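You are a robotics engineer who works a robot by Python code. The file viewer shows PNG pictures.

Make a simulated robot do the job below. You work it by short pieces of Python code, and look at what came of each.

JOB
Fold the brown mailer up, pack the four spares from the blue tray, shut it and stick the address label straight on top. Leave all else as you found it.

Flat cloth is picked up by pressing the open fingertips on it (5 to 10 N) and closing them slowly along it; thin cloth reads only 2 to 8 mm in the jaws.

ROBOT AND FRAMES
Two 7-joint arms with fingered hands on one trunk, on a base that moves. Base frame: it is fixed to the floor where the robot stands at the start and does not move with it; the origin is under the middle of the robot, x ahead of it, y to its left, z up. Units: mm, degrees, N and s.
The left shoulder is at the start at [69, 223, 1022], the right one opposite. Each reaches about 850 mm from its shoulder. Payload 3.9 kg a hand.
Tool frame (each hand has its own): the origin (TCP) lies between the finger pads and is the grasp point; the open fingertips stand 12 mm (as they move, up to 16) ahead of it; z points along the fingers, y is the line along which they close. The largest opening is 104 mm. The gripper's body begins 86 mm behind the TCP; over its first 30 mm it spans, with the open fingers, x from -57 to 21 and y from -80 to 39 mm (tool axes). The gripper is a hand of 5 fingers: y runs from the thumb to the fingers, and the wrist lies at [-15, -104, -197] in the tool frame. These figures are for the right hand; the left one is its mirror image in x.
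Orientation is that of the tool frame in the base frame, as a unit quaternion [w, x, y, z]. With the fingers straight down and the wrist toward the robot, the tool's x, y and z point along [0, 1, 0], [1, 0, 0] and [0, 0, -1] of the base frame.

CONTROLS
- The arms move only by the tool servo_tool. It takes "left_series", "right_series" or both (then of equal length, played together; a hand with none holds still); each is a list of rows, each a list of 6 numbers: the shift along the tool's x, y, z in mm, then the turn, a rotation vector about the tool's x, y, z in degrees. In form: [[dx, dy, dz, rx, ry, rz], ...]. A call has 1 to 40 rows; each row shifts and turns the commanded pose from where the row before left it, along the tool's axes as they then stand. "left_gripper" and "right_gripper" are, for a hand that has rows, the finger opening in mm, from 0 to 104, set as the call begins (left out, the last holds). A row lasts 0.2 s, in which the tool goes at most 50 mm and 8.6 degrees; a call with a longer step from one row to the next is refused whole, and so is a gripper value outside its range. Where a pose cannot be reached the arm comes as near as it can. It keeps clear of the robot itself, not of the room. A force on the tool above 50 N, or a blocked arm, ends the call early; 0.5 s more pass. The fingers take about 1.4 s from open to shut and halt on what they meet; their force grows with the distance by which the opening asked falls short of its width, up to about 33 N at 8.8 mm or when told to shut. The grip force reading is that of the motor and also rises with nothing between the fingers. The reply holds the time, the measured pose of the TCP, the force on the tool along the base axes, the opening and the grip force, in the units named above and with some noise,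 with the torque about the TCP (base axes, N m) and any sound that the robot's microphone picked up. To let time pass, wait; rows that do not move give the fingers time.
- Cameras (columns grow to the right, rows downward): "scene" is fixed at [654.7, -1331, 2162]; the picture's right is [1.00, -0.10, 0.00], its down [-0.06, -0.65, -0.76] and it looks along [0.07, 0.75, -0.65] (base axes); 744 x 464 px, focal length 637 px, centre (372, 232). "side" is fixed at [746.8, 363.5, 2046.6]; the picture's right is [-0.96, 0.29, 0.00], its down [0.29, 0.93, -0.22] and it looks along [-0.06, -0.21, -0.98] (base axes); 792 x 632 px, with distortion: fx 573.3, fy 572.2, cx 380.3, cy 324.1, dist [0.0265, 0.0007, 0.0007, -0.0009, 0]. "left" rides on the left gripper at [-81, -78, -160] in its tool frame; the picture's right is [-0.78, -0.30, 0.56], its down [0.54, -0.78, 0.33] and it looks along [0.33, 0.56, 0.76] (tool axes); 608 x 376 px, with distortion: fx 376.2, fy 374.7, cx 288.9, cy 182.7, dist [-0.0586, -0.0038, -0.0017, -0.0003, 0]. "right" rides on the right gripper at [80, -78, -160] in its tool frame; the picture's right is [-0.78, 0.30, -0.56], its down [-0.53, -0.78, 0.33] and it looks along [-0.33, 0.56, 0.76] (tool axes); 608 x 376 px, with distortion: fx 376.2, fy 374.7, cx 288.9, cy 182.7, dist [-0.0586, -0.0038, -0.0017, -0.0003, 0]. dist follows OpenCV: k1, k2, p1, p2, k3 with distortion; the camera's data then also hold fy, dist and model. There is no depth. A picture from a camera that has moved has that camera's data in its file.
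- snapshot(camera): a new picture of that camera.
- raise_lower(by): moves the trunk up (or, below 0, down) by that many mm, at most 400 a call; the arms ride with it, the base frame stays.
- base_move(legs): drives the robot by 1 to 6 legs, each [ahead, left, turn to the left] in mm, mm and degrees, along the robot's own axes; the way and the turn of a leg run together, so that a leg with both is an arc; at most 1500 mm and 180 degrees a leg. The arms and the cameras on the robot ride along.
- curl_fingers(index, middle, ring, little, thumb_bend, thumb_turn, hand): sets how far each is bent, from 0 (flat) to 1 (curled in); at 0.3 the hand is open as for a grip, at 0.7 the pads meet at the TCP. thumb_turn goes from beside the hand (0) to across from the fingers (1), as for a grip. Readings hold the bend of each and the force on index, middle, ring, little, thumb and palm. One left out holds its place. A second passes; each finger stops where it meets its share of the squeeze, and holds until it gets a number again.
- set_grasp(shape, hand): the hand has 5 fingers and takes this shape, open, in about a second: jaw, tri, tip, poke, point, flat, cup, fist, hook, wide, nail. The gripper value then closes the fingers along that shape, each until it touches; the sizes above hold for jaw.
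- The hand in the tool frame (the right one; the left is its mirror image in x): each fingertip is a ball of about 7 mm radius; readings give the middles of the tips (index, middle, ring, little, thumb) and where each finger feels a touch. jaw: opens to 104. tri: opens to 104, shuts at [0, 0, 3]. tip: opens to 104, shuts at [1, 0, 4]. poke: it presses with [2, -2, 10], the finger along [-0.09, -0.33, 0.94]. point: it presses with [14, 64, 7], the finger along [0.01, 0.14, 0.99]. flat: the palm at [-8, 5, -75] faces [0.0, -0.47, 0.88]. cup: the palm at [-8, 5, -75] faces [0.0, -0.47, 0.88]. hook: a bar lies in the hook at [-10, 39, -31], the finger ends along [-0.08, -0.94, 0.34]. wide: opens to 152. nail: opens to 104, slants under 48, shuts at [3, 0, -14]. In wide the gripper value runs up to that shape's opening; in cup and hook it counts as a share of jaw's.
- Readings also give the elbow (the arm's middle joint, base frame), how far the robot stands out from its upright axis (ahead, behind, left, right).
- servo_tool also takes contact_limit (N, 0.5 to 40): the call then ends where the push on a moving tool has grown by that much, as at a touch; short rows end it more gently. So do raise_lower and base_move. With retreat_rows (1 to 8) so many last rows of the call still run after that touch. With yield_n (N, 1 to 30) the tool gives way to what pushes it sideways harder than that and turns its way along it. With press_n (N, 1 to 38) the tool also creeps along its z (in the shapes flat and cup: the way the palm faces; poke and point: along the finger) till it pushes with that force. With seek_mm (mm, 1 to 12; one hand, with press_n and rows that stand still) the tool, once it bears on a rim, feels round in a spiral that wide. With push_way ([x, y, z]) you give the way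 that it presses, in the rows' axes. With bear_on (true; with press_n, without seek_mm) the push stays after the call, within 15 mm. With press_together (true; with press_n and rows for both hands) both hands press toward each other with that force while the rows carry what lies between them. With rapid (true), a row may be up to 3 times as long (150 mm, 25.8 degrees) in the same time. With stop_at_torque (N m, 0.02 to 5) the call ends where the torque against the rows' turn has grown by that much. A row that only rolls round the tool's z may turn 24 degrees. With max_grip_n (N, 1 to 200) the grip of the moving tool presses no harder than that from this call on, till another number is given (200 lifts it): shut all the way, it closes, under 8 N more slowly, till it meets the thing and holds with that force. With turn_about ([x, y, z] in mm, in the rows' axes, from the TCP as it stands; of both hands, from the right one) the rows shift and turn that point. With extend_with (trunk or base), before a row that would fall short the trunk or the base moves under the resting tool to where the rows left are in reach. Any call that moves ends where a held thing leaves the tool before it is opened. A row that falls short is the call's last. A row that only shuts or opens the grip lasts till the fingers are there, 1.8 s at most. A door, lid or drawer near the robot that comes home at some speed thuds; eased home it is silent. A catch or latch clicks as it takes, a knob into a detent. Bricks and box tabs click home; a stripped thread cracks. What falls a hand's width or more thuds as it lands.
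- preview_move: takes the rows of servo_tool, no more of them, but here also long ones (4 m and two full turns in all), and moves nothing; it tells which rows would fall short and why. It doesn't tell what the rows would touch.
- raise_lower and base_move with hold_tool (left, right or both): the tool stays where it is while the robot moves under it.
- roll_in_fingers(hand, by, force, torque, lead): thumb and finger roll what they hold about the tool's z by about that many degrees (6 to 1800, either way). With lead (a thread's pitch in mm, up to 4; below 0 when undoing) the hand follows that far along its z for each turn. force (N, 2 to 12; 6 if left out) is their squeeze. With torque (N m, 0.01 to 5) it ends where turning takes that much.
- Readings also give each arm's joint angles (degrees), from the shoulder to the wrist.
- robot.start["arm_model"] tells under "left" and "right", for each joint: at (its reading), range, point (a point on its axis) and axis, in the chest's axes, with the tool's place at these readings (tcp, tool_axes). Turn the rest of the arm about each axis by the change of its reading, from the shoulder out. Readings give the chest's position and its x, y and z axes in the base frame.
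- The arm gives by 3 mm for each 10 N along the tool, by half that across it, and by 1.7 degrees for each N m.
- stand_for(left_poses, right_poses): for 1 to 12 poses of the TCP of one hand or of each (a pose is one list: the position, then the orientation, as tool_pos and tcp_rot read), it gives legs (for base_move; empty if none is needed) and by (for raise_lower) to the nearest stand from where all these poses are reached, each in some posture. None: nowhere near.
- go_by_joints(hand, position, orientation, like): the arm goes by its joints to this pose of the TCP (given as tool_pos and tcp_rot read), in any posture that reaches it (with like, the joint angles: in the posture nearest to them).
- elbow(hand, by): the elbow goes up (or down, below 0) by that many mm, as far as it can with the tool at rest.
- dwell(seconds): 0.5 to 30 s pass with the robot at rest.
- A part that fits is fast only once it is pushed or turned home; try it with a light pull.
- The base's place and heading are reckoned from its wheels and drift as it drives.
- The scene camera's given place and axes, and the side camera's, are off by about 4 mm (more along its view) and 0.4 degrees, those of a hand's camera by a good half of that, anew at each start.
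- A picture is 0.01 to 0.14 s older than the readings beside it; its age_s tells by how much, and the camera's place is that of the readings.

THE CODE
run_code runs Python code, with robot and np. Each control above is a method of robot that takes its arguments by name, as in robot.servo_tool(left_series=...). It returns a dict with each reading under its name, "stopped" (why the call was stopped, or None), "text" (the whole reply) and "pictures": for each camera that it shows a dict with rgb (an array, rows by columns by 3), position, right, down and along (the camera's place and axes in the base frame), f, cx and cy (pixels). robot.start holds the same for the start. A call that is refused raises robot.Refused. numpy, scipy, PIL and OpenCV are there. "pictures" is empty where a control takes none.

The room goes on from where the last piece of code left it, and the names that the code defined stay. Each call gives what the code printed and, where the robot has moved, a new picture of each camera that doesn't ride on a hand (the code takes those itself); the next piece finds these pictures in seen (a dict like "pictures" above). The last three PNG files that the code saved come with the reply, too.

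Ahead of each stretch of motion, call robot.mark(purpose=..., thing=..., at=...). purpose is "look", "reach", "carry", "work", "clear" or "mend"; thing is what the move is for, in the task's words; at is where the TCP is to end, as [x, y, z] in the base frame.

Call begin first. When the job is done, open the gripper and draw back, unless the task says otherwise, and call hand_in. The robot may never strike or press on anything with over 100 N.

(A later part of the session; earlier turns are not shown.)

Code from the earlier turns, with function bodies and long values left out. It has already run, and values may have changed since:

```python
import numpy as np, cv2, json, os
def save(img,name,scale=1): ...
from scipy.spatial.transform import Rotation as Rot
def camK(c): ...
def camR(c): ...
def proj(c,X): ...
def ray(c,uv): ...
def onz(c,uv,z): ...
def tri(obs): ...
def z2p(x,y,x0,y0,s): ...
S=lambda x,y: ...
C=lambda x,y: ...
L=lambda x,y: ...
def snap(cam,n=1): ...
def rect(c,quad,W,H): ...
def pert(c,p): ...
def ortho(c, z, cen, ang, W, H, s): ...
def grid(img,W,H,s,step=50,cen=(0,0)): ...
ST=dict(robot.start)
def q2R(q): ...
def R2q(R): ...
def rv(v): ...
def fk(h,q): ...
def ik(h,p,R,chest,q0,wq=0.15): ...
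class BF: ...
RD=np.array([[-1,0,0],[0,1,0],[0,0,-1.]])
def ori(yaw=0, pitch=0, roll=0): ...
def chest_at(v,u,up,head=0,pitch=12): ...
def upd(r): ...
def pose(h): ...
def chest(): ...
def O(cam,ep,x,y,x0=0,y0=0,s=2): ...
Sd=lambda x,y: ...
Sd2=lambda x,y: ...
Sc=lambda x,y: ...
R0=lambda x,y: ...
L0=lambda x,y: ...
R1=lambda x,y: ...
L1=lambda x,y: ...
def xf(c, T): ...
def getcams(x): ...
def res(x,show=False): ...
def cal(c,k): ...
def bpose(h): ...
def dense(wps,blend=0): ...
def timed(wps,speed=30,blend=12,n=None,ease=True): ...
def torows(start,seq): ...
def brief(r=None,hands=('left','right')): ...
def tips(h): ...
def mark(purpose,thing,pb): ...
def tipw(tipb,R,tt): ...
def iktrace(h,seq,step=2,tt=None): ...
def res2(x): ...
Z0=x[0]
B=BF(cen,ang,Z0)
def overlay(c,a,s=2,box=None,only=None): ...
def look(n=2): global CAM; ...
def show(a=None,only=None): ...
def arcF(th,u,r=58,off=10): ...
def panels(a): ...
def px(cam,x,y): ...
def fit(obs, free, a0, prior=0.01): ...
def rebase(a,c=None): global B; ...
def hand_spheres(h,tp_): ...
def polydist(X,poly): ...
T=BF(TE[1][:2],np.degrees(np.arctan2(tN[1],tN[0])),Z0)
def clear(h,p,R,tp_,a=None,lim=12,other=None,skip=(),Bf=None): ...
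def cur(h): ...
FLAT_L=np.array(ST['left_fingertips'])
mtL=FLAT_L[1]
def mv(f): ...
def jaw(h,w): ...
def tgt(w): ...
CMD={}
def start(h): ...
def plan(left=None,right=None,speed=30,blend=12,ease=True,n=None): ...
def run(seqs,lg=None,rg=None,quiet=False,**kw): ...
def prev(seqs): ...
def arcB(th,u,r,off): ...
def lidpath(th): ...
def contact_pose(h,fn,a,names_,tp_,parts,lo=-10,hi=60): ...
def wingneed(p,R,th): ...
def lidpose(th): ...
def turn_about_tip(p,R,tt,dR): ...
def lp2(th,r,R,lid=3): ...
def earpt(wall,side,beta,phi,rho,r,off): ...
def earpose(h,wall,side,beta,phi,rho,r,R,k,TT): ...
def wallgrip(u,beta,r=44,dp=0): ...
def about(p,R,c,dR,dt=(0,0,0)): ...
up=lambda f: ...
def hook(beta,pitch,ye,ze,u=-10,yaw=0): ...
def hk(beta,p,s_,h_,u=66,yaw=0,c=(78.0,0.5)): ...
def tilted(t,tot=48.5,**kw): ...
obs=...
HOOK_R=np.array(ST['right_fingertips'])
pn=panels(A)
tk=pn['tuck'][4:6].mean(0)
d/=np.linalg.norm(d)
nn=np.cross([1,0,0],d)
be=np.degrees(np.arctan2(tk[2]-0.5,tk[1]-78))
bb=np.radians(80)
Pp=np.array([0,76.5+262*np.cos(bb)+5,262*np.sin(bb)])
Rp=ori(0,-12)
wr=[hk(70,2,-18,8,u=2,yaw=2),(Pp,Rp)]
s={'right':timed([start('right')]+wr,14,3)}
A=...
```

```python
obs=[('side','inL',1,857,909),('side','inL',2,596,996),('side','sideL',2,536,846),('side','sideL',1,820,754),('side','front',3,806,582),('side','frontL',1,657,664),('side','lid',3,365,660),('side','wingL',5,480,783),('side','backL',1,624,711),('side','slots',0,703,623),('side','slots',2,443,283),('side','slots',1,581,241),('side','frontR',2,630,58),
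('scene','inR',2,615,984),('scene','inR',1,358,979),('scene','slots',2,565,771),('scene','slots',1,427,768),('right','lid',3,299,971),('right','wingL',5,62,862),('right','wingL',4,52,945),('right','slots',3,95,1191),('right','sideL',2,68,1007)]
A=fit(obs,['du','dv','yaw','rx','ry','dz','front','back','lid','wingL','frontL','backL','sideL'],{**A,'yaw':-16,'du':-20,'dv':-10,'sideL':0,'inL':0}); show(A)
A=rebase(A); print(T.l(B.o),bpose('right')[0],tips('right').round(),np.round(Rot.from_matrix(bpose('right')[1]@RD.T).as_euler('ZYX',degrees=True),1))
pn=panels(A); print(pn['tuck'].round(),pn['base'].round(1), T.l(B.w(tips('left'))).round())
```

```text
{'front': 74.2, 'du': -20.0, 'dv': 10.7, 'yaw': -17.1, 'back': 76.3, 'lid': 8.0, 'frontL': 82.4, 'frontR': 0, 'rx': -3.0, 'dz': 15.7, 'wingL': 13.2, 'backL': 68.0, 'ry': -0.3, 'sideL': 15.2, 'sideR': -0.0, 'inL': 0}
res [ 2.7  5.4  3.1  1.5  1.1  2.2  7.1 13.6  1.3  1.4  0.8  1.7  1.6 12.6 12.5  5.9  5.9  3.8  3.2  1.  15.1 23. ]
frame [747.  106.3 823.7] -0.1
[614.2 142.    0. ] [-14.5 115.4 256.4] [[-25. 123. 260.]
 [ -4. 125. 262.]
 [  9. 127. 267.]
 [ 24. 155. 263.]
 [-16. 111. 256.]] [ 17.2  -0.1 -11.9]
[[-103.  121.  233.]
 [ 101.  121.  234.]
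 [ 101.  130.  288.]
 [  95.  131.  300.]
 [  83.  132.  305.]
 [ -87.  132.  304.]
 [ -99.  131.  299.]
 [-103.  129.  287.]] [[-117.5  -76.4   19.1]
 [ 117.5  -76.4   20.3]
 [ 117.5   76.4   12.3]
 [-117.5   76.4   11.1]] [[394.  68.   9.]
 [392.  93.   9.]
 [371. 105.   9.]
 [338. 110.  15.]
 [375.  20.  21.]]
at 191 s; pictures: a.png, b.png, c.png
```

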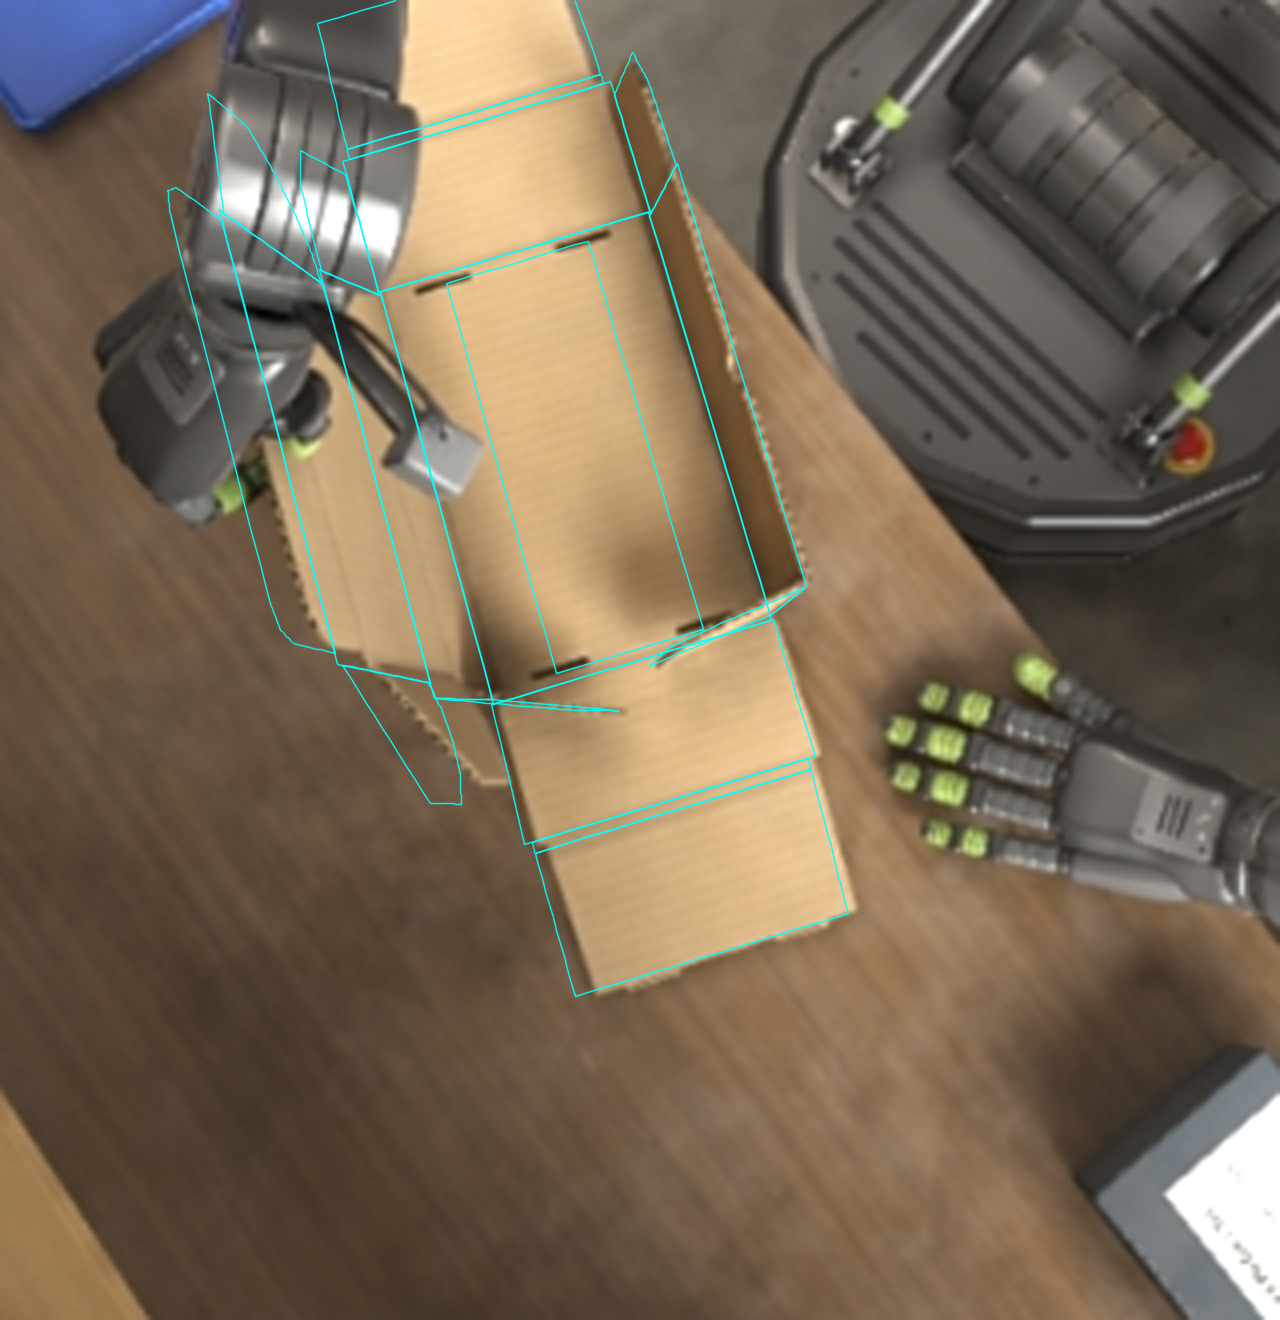

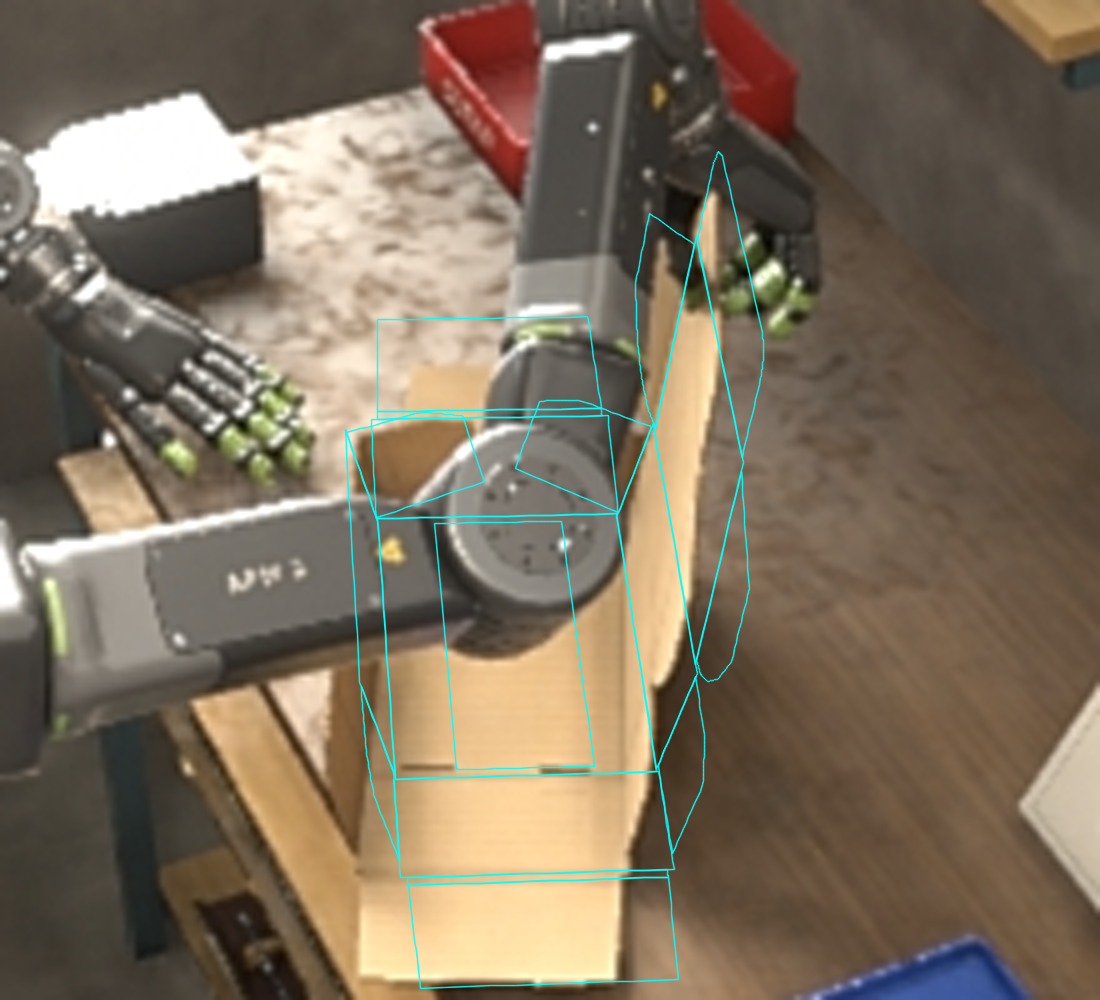

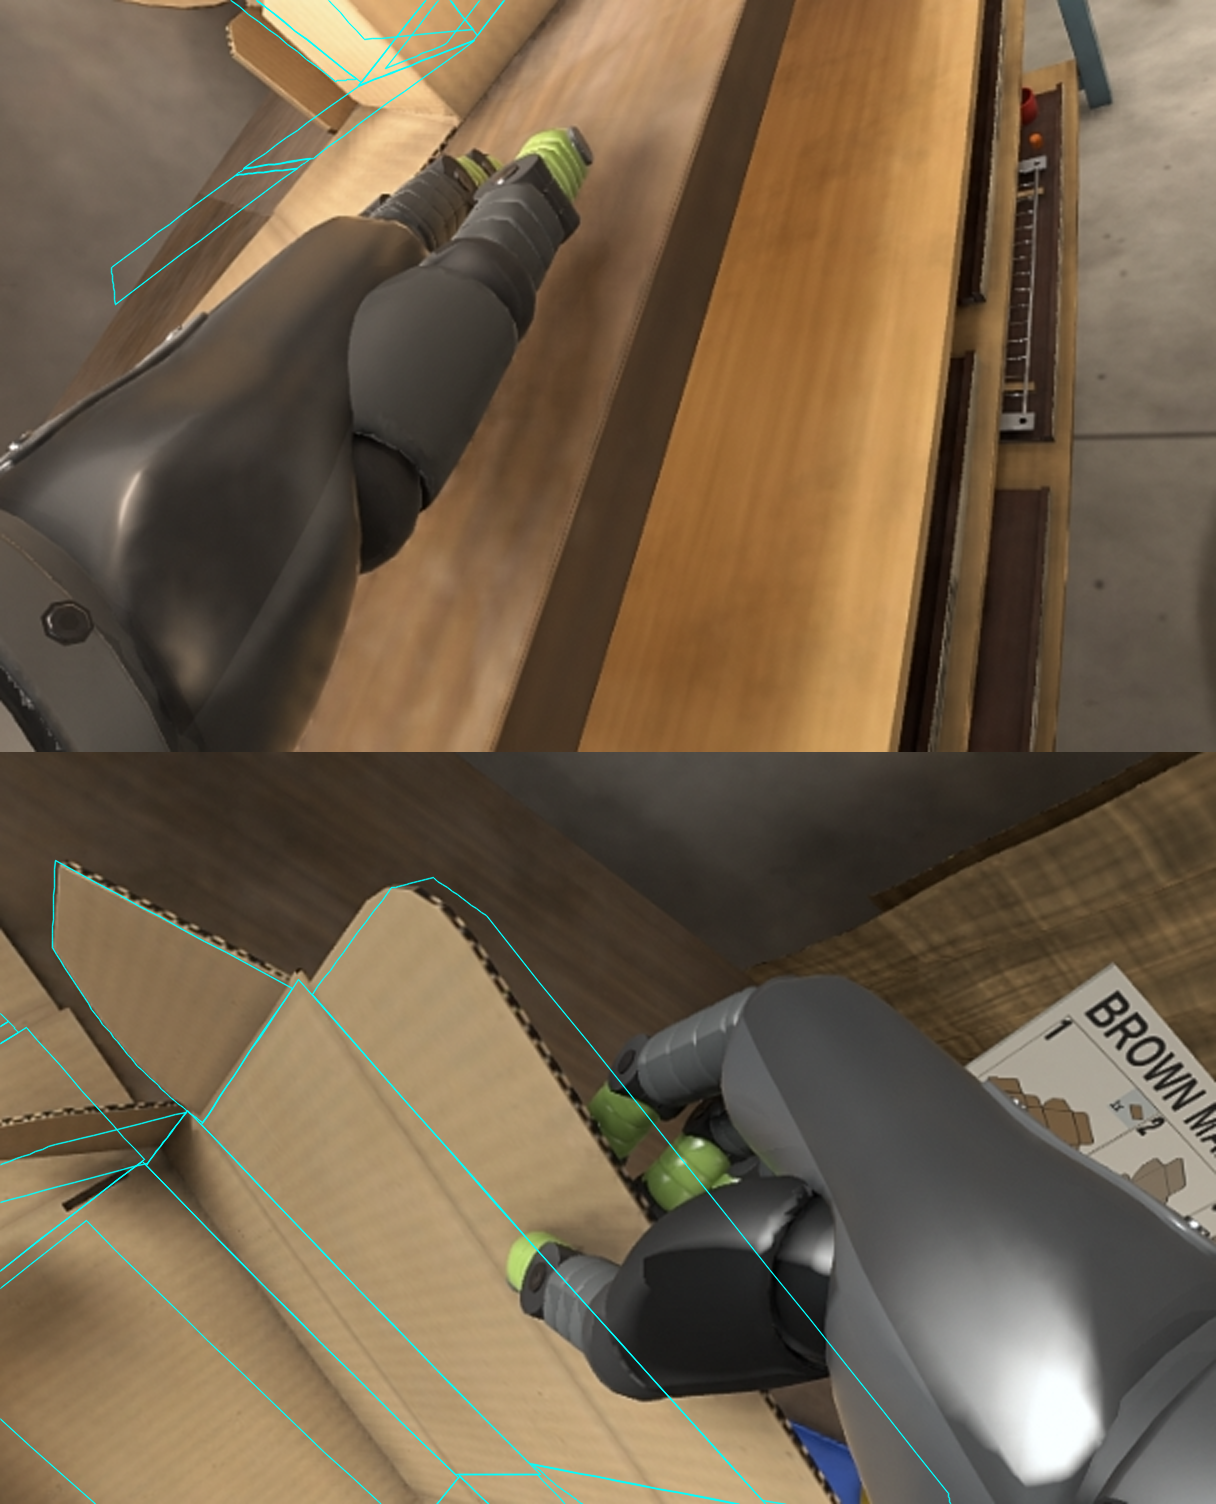

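```python
look(2); A={**A,'rx':0,'ry':0,'dz':0,'sideL':0,'sideR':0,'back':80,'lid':2,'wingL':23}; show(A)
print({k:round(CAM[k].get('age_s',0),2) for k in CAM})
```

```text
{'side': 0.05, 'scene': 0.05, 'right': 0.02, 'left': 0.02}
at 191 s; pictures: a.png, b.png, c.png
```

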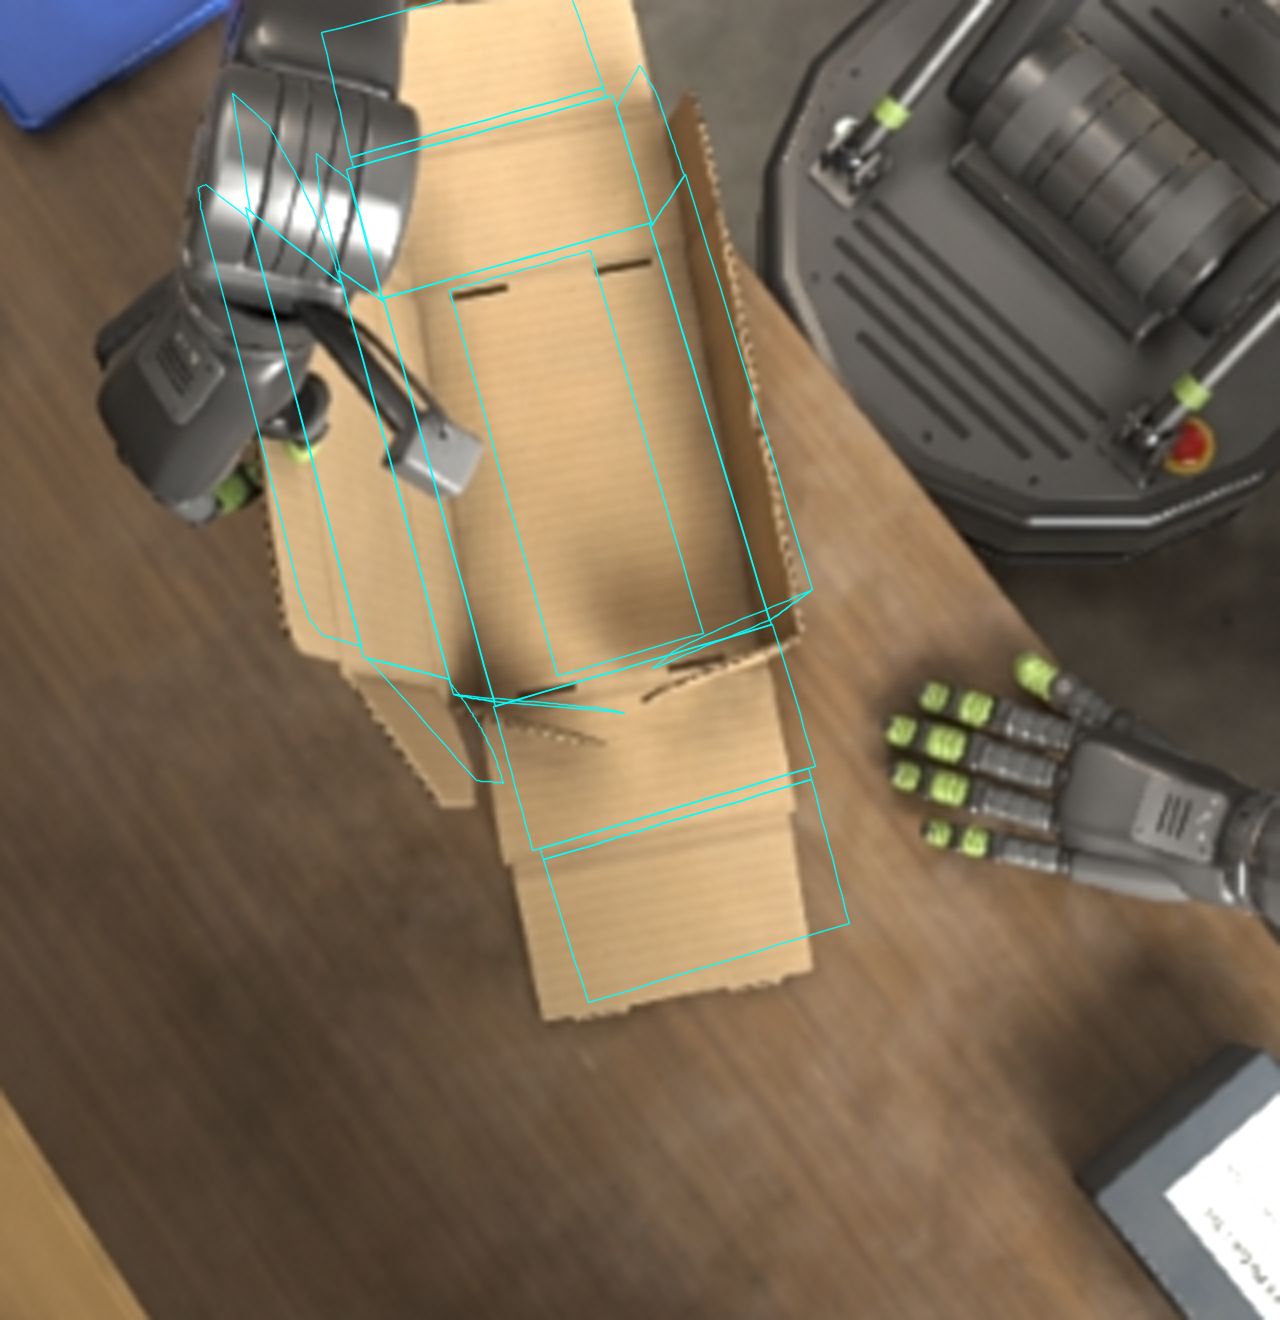

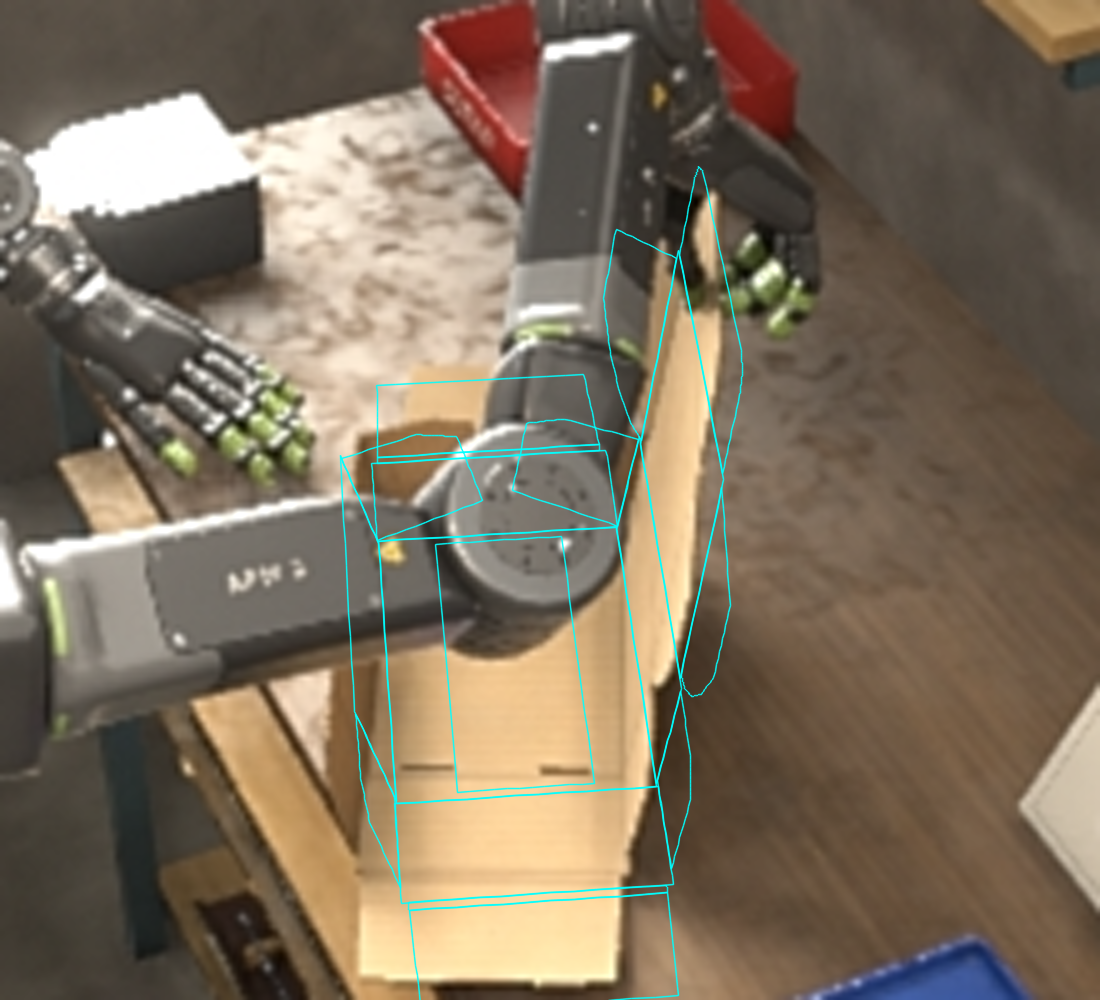

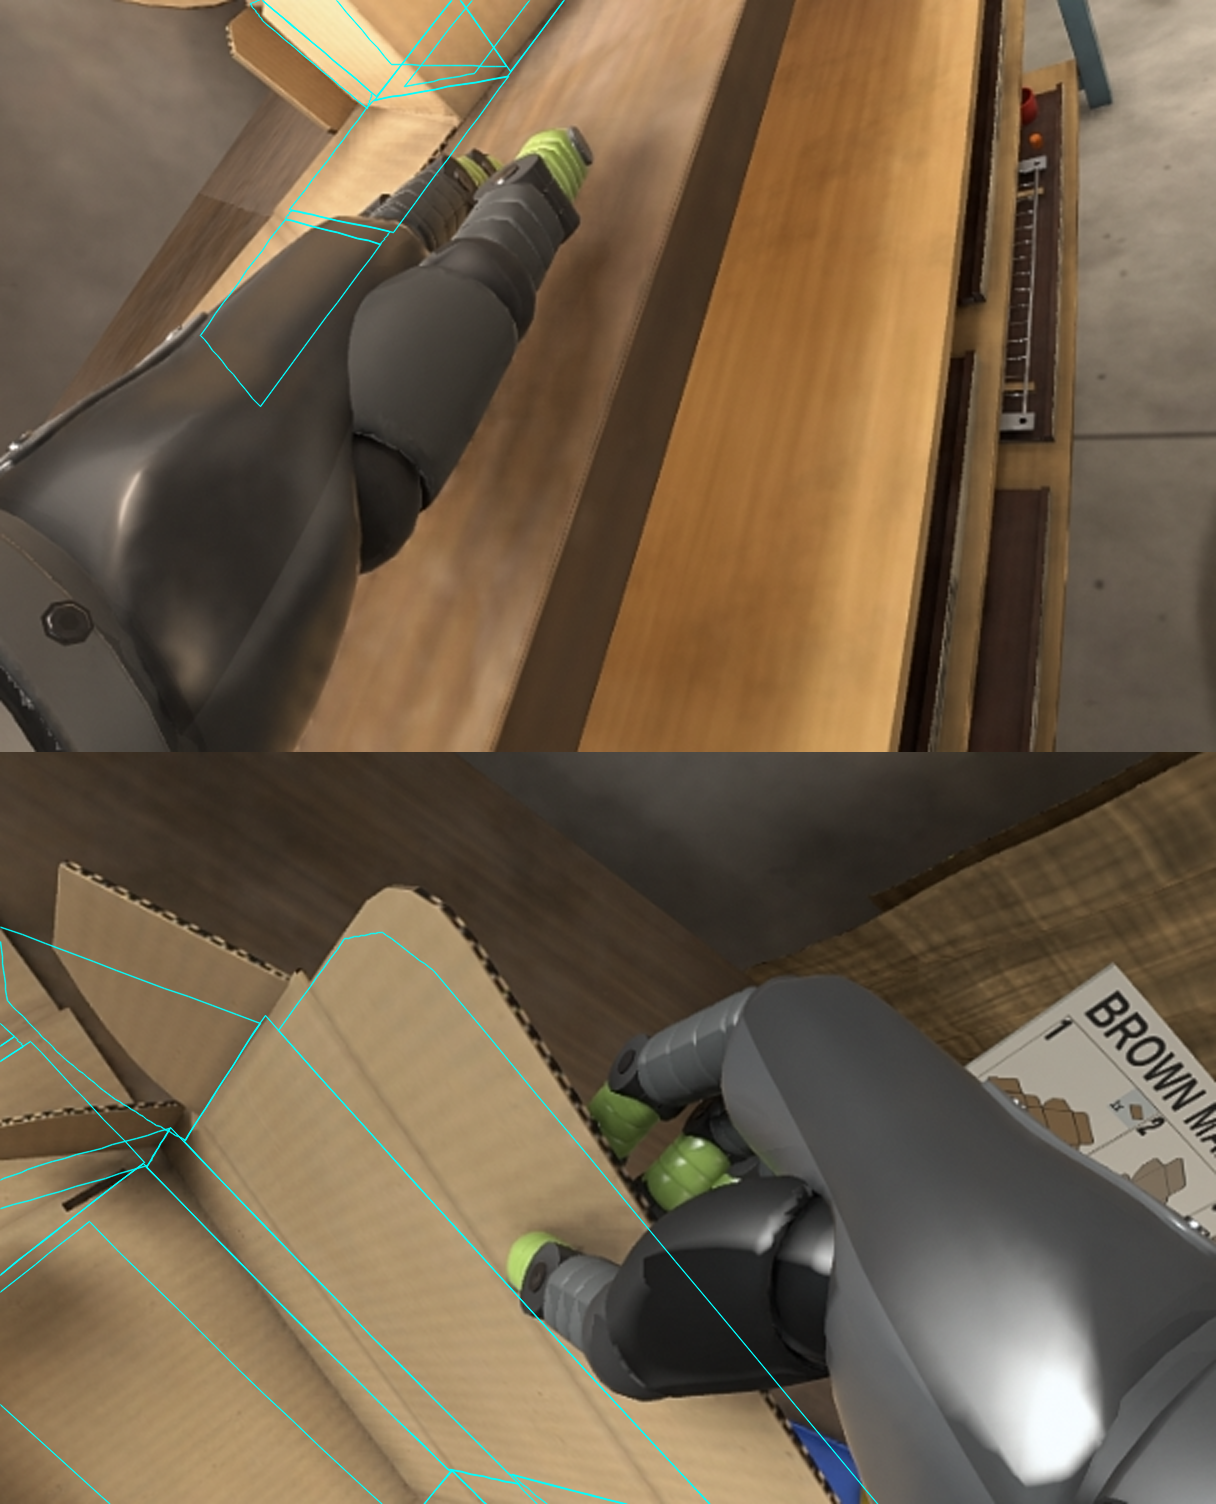

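```python
look()
obs=[('side','inL',1,812,969),('side','inL',2,543,1021),('side','sideL',1,794,811),('side','sideL',2,505,864),('side','front',3,799,640),('side','frontL',1,642,701),('side','backL',1,605,743),('side','lid',3,340,661),('side','wingL',5,440,805),('side','wingL',4,473,805),('side','frontR',2,690,92),('side','slots',0,696,662),('side','slots',1,623,267),('side','slots',2,480,292),('side','slots',3,546,692),
('scene','inR',2,615,984),('scene','inR',1,358,979),('scene','slots',2,565,771),('scene','slots',1,427,768),('right','lid',3,299,971),('right','wingL',5,62,862),('right','wingL',4,52,945),('right','slots',3,95,1191),('right','sideL',2,68,1007)]
A2=fit(obs,['du','dv','yaw','front','back','lid','frontL','backL','wingL','rx','dz'],A)
show(A2)
```

```text
{'front': 76.7, 'du': -12.8, 'dv': -2.8, 'yaw': -6.2, 'back': 80.6, 'lid': -0.5, 'frontL': 80.6, 'frontR': 0, 'rx': 0.4, 'dz': 5.3, 'wingL': 18.3, 'backL': 66.0, 'ry': 0, 'sideL': 0, 'sideR': 0, 'inL': 0}
res [1.7 1.6 0.6 1.5 0.8 1.  0.2 0.6 3.  3.1 0.6 1.2 0.8 0.8 0.6 0.3 0.4 0.9 0.8 7.6 0.9 0.2 2.8 5.7]
at 191 s; pictures: a.png, b.png, c.png
```

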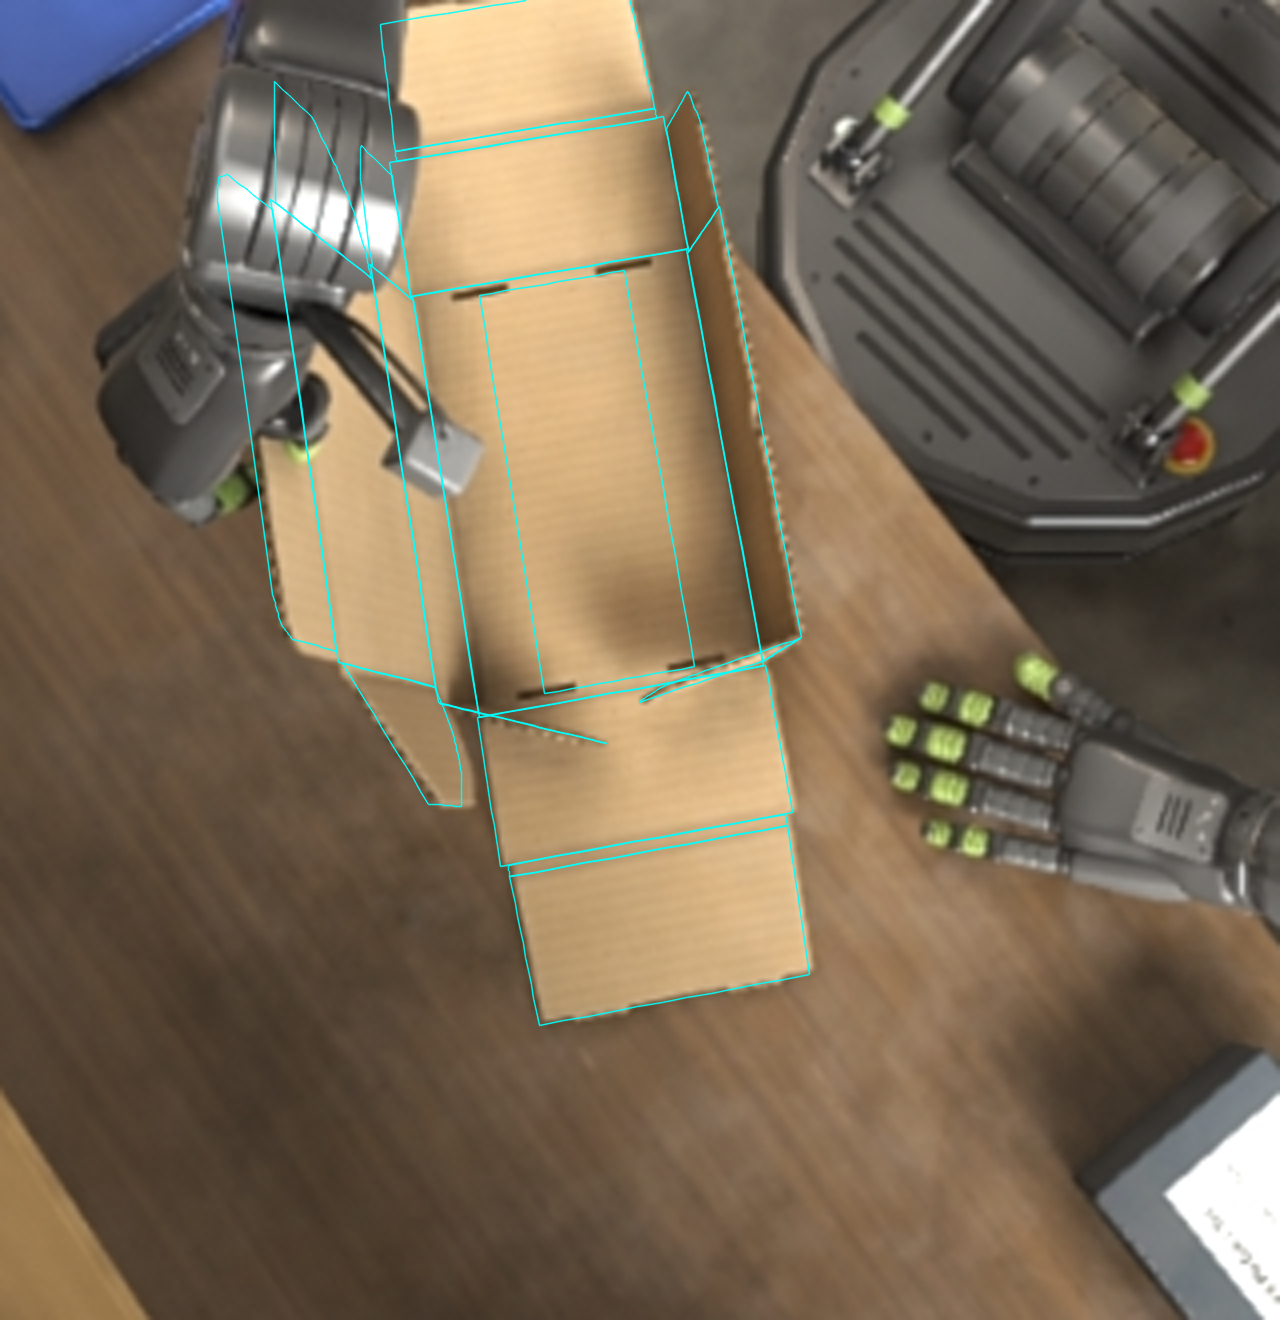

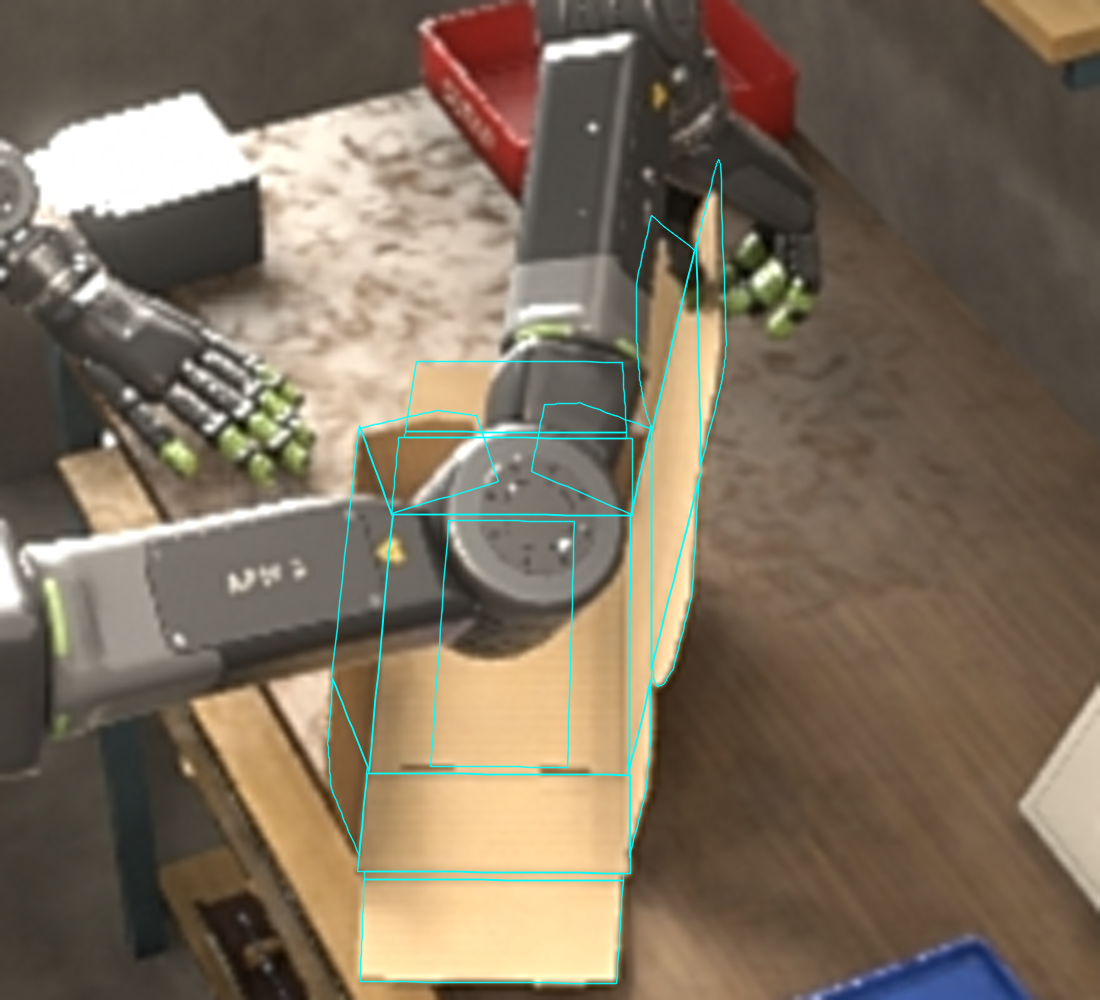

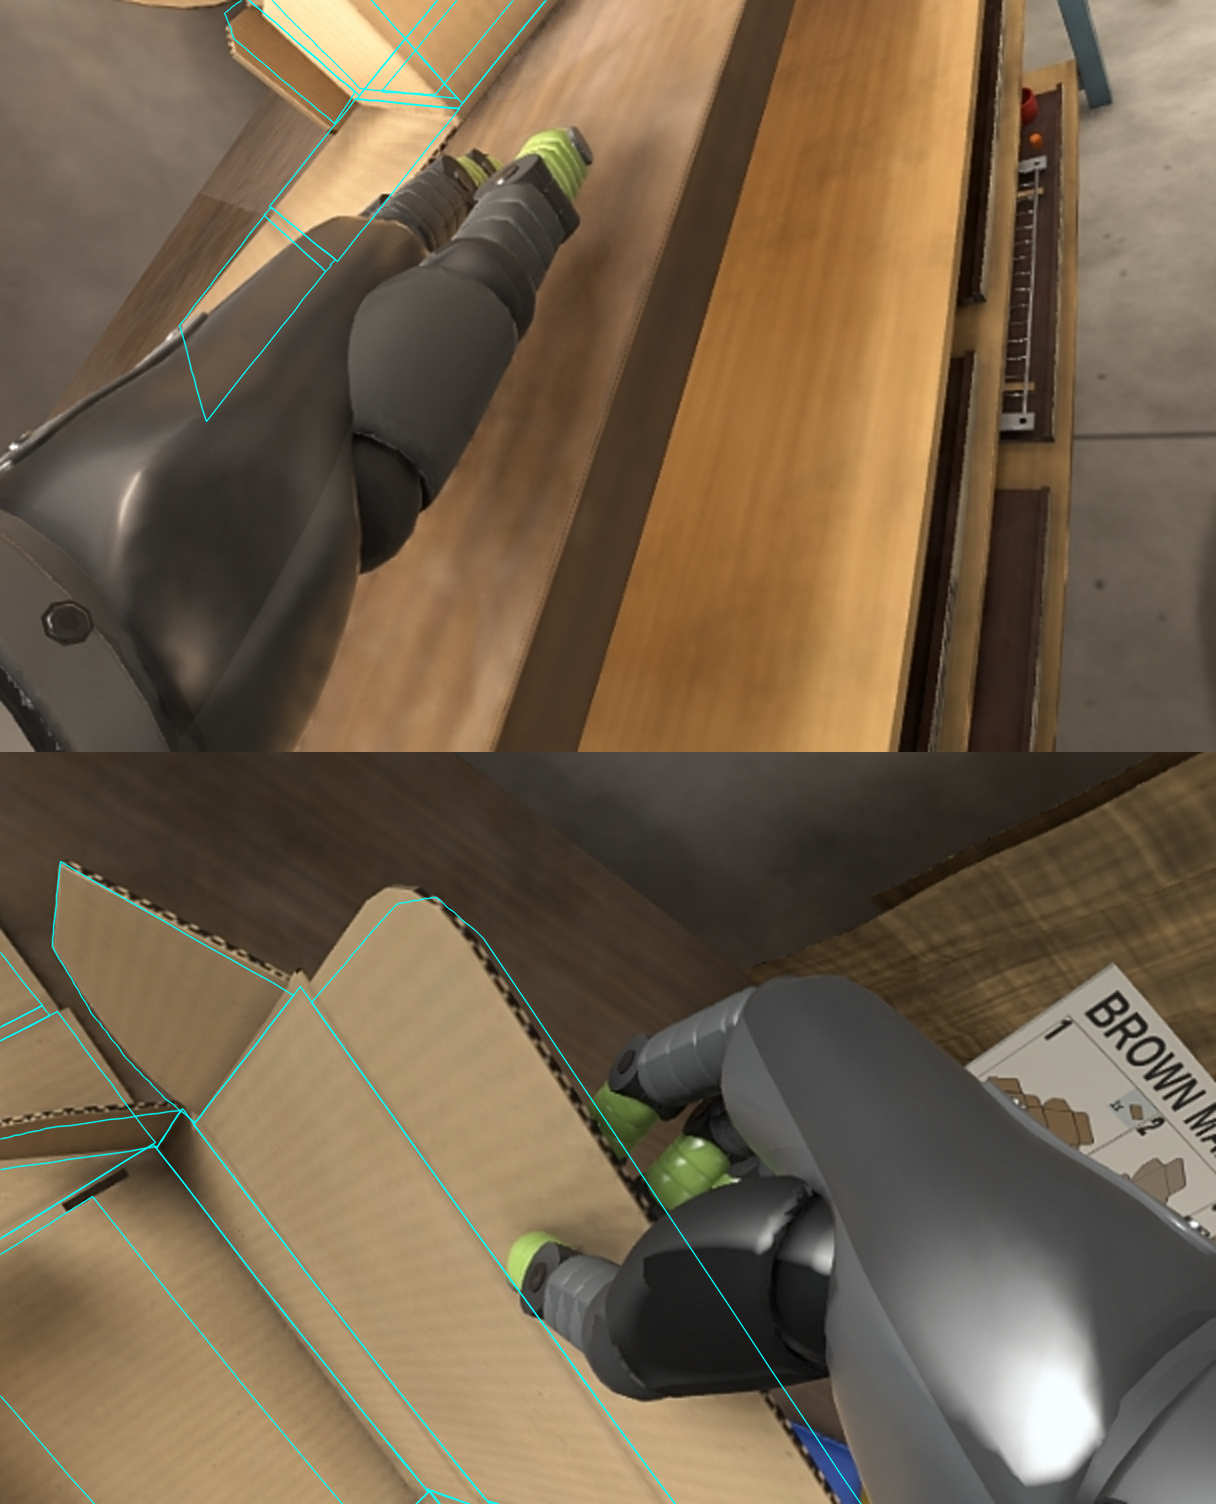

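```python
obs2=[o for o in obs if o[0]!='right']+[('left','sideL',0,458,122)]
A2=fit(obs2,['du','dv','yaw','front','back','frontL','backL','wingL'],{**A,'lid':0,'dz':0})
A=rebase(A2)
print('centre T',T.l(B.o),'rel',B.ang-T.ang)
upd(robot.dwell(seconds=0.5)) if False else None
brief()
print(tips('right')); print('CMD',{h:start(h)[0] for h in CMD})
print('left tips T',T.l(B.w(tips('left'))))
print(FLAT_L,mtL)
```

```text
{'front': 77.2, 'du': -13.2, 'dv': -3.9, 'yaw': -6.2, 'back': 80.6, 'lid': 0, 'frontL': 81.2, 'frontR': 0, 'rx': 0, 'dz': 0, 'wingL': 21.3, 'backL': 66.1, 'ry': 0, 'sideL': 0, 'sideR': 0, 'inL': 0}
res [1.3 1.  0.4 0.8 0.6 0.5 0.9 0.8 1.2 0.8 0.7 1.3 1.6 1.5 0.7 1.1 1.5 0.4 0.8 5.6]
frame [743.2 119.5 823.7] -6.3
centre T [600.4 142.9   0. ] rel -26.364078366341317
left p [-203.9 -227.9  -39. ] F [ 0.6 -0.2 -0.7] w 0.0 ff [0.0, 0.0, 0.0, 0.0, 0.1, 0.1] q [  7.  32.   2.  91.  79. -75. -69.]
right p [-14.2 118.5 256.4] F [ 0.4 -0.5  0.2] w 0.8 ff [6.9, 5.7, 2.8, 0.0, 15.6, 0.1] q [  82.   13.  -54.   70.   45. -104.   52.]
[[-25.1 125.1 259.5]
 [ -4.9 129.6 261.9]
 [  8.1 132.1 267.5]
 [ 19.9 161.7 263.3]
 [-15.5 113.7 256.3]]
CMD {}
left tips T [[394.3  68.    9.5]
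 [392.1  92.5   8.7]
 [371.1 104.8   9.3]
 [338.3 110.3  15.2]
 [375.2  20.2  20.9]]
[[-12.2  96.1 -25.4]
 [ 11.2 106.1 -19.6]
 [ 32.   96.5 -24.2]
 [ 55.8  74.2 -36.2]
 [-41.3  55.7 -47.1]] [ 11.2 106.1 -19.6]
at 191 s; pictures: none, as the robot has not moved
```

```python
Bn=BF(T.w([620,104,0])[:2],T.ang+12,Z0)
def conv(p,R,F0,F1): return F1.l(F0.w(p)),F1.R.T@F0.R@R
qL=np.array(ST['left_joint angles']); qR=np.array(ST['right_joint angles'])
print([ (j['range']) for j in robot.start['arm_model']['left']['joints']] if 'joints' in robot.start['arm_model']['left'] else robot.start['arm_model']['left'].keys())
for yaw in(-55,-40,-25,-10,5):
  for pitch in (15,25):
    p,R=tipw([372,-13,-16],ori(yaw,pitch),mtL)
    q,ep,er,pts=ik('left',T.w(p),T.R@R,chest(),qL)
    tp=FLAT_L@R.T+p
    print(yaw,pitch,'q',np.round(q),round(ep,1),round(er,1),'elbow',np.round(T.l(pts[3])),'tips v',np.round(tp[:,1]),'z',np.round(tp[:,2]),clear('left',p,R,FLAT_L,None,Bf=T))
p0,R0=bpose('right')
p1=p0.copy(); R1=rv([16,0,0])@R0
q,ep,er,pts=ik('right',Bn.w(p1),Bn.R@R1,chest(),qR); print('right',np.round(q),ep,er,np.round(T.l(pts)))
```

```text
dict_keys(['at', 'range', 'point', 'axis', 'slides', 'tcp', 'tool_axes'])
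-55 15 q [-16.  39.  10. 101.  90. -68. -76.] 0.0 0.0 elbow [ 225. -448.  132.] tips v [-39. -13.  -2.   3. -88.] z [-13. -16. -14.  -8.  -2.] {'little_tip/table': -8, 'ring_tip/table': -6, 'little/table': 0, 'ring/table': 3, 'middle_tip/table': 5}
-55 25 q [-15.  32.  12.  92.  97. -71. -88.] 0.0 0.0 elbow [ 254. -443.  110.] tips v [-39. -13.  -2.   3. -89.] z [-15. -16. -16. -14. -12.] {'little_tip/table': -8, 'ring_tip/table': -5, 'little/table': 0, 'ring/table': 4, 'middle_tip/table': 5}
-40 15 q [-25.  27.  17. 112.  77. -62. -64.] 0.0 0.0 elbow [ 286. -494.  112.] tips v [-37. -13.  -8. -11. -89.] z [-13. -16. -14.  -8.  -2.] {'ring_tip/table': 0, 'little_tip/table': 4, 'middle_tip/table': 5}
-40 25 q [-24.  22.  19. 104.  88. -62. -80.] 0.0 0.0 elbow [ 313. -492.   99.] tips v [-37. -13.  -8. -12. -91.] z [-15. -16. -16. -14. -12.] {'ring_tip/table': 0, 'little_tip/table': 4, 'middle_tip/table': 5}
-25 15 q [-32.  16.  19. 122.  62. -55. -52.] 0.0 0.0 elbow [ 350. -528.  105.] tips v [-33. -13. -14. -26. -86.] z [-13. -16. -14.  -8.  -2.] {'ring_tip/table': 6, 'middle_tip/table': 6}
-25 25 q [-32.  14.  19. 114.  79. -48. -71.] 0.0 0.0 elbow [ 363. -532.  105.] tips v [-33. -13. -14. -27. -87.] z [-15. -16. -16. -14. -12.] {'middle_tip/table': 5, 'ring_tip/table': 6}
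-10 15 q [-37.   8.  13. 128.  41. -45. -35.] 0.0 0.0 elbow [ 402. -551.  112.] tips v [-28. -13. -20. -40. -77.] z [-13. -16. -14.  -8.  -2.] {'middle_tip/table': 5}
-10 25 q [-39.   9.  12. 120.  60. -30. -54.] 0.0 0.0 elbow [ 398. -561.  119.] tips v [-28. -13. -20. -41. -79.] z [-15. -16. -16. -14. -12.] {'middle_tip/table': 5}
5 15 q [-40.   1.   3. 131.  10. -39.  -9.] 0.0 0.0 elbow [ 446. -559.  118.] tips v [-22. -13. -25. -52. -64.] z [-13. -16. -14.  -8.  -2.] {'middle_tip/table': 6}
5 25 q [-41.  -3.   6. 123.  28. -21. -30.] 0.0 0.0 elbow [ 471. -563.  124.] tips v [-22. -13. -25. -53. -66.] z [-15. -16. -16. -14. -12.] {'middle_tip/table': 5}
right [ 88.  21. -73.  90.  57. -79.  38.] 0.000919213529183435 0.0007103551621446589 [[ 796. -305.  378.]
 [ 864. -295.  378.]
 [ 886. -199.  373.]
 [ 918.   29.  366.]
 [ 833.   71.  392.]
 [ 641.  119.  449.]
 [ 625.  151.  407.]]
at 191 s; pictures: none, as the robot has not moved
```

```python
def TB(p,R): return conv(p,R,T,B)
wl=[TB(*tipw([392,45,14],ori(-42,18),mtL)),TB(*tipw([392,-20,14],ori(-25,22),mtL)),TB(*tipw([392,-15,-17],ori(-25,22),mtL))]
sl=plan(left=wl,speed=25,blend=14)['left']
wr=[]
c0=B.o.copy(); 
for t in np.linspace(0,1,7)[1:]:
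    F=BF((c0*(1-t)+Bn.o*t)[:2],B.ang*(1-t)+Bn.ang*t,Z0)
    wr.append(conv(p0+[0,0,0.5],rv([16*min(1,t*2),0,0])@R0,F,B))
sr=plan(right=wr,n=16,blend=5)['right']
print(len(sl))
sl=sl+[sl[-1]]*(len(sr)-len(sl))
for i in range(len(sl)):
    t=i/(len(sl)-1)
    print(i,np.round(T.l(B.w(sl[i][0]+sl[i][1]@mtL))),clear('left',*sl[i],FLAT_L,None,lim=8))
prev({'left':sl,'right':sr})
```

```text
10
0 [391.  88.   8.] {'middle_tip/table': 4, 'ring_tip/table': 6, 'index_tip/table': 7}
1 [392.  76.  10.] {'middle_tip/table': 5, 'ring_tip/table': 7}
2 [392.  61.  12.] {'middle_tip/table': 7}
3 [392.  44.  14.] {}
4 [392.  28.  14.] {}
5 [392.  11.  14.] {}
6 [392.  -6.  13.] {}
7 [392. -16.   5.] {}
8 [392. -16.  -9.] {}
9 [392. -15. -17.] {'middle_tip/table': 8}
10 [392. -15. -17.] {'middle_tip/table': 8}
11 [392. -15. -17.] {'middle_tip/table': 8}
12 [392. -15. -17.] {'middle_tip/table': 8}
13 [392. -15. -17.] {'middle_tip/table': 8}
14 [392. -15. -17.] {'middle_tip/table': 8}
15 [392. -15. -17.] {'middle_tip/table': 8}
every row is in reach
at 191 s; pictures: scene, side
```

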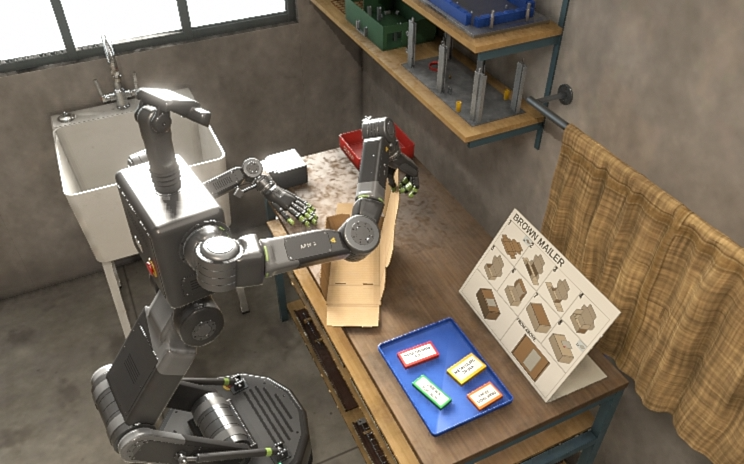

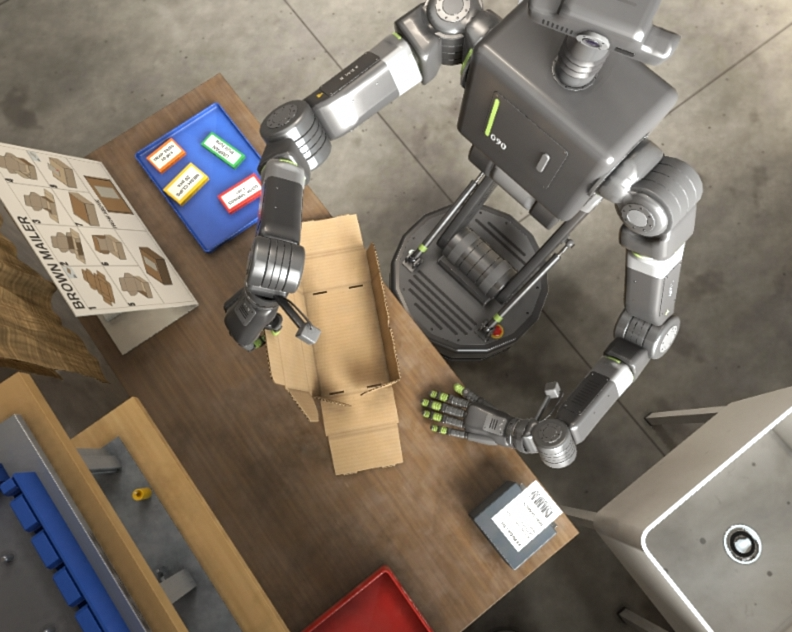

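```python
mark('carry','brown mailer',sr[-1][0])
r=run({'left':sl,'right':sr})
Aold=dict(A); B=Bn
import time; time.sleep(0.5)
look(); 
SB=(170,190,490,520)
show(A)
```

```text
right off aim by [0.8 1.8 1.8]
  # right_touch: [[8.6, 12.2, -0.4], [-6.4, -0.8, -2.1], [-21.2, -15.9, -12.5], -, [3.2, 2.9, 0.7]]
  # left joints allow a turn about the tool's z of: [270.0, -30.0]
  # right joints allow a turn about the tool's z of: [120.0, -100.0]
left p [-103.8 -322.9  -75.2] F [ 0.3 -0.7  0.2] w 0.0 ff [0.2, 0.1, 0.0, 0.1, 0.0, 0.1] q [-33.  12.  16. 118.  70. -48. -64.]
right p [-49.1  59.7 258.7] F [-0.9  0.3 -0.9] w 0.1 ff [18.9, 8.5, 3.6, 0.0, 31.0, 0.1] q [ 77.  17. -57.  89.  47. -88.  30.]
at 195 s; pictures: scene, side, a.png, b.png, c.png
```

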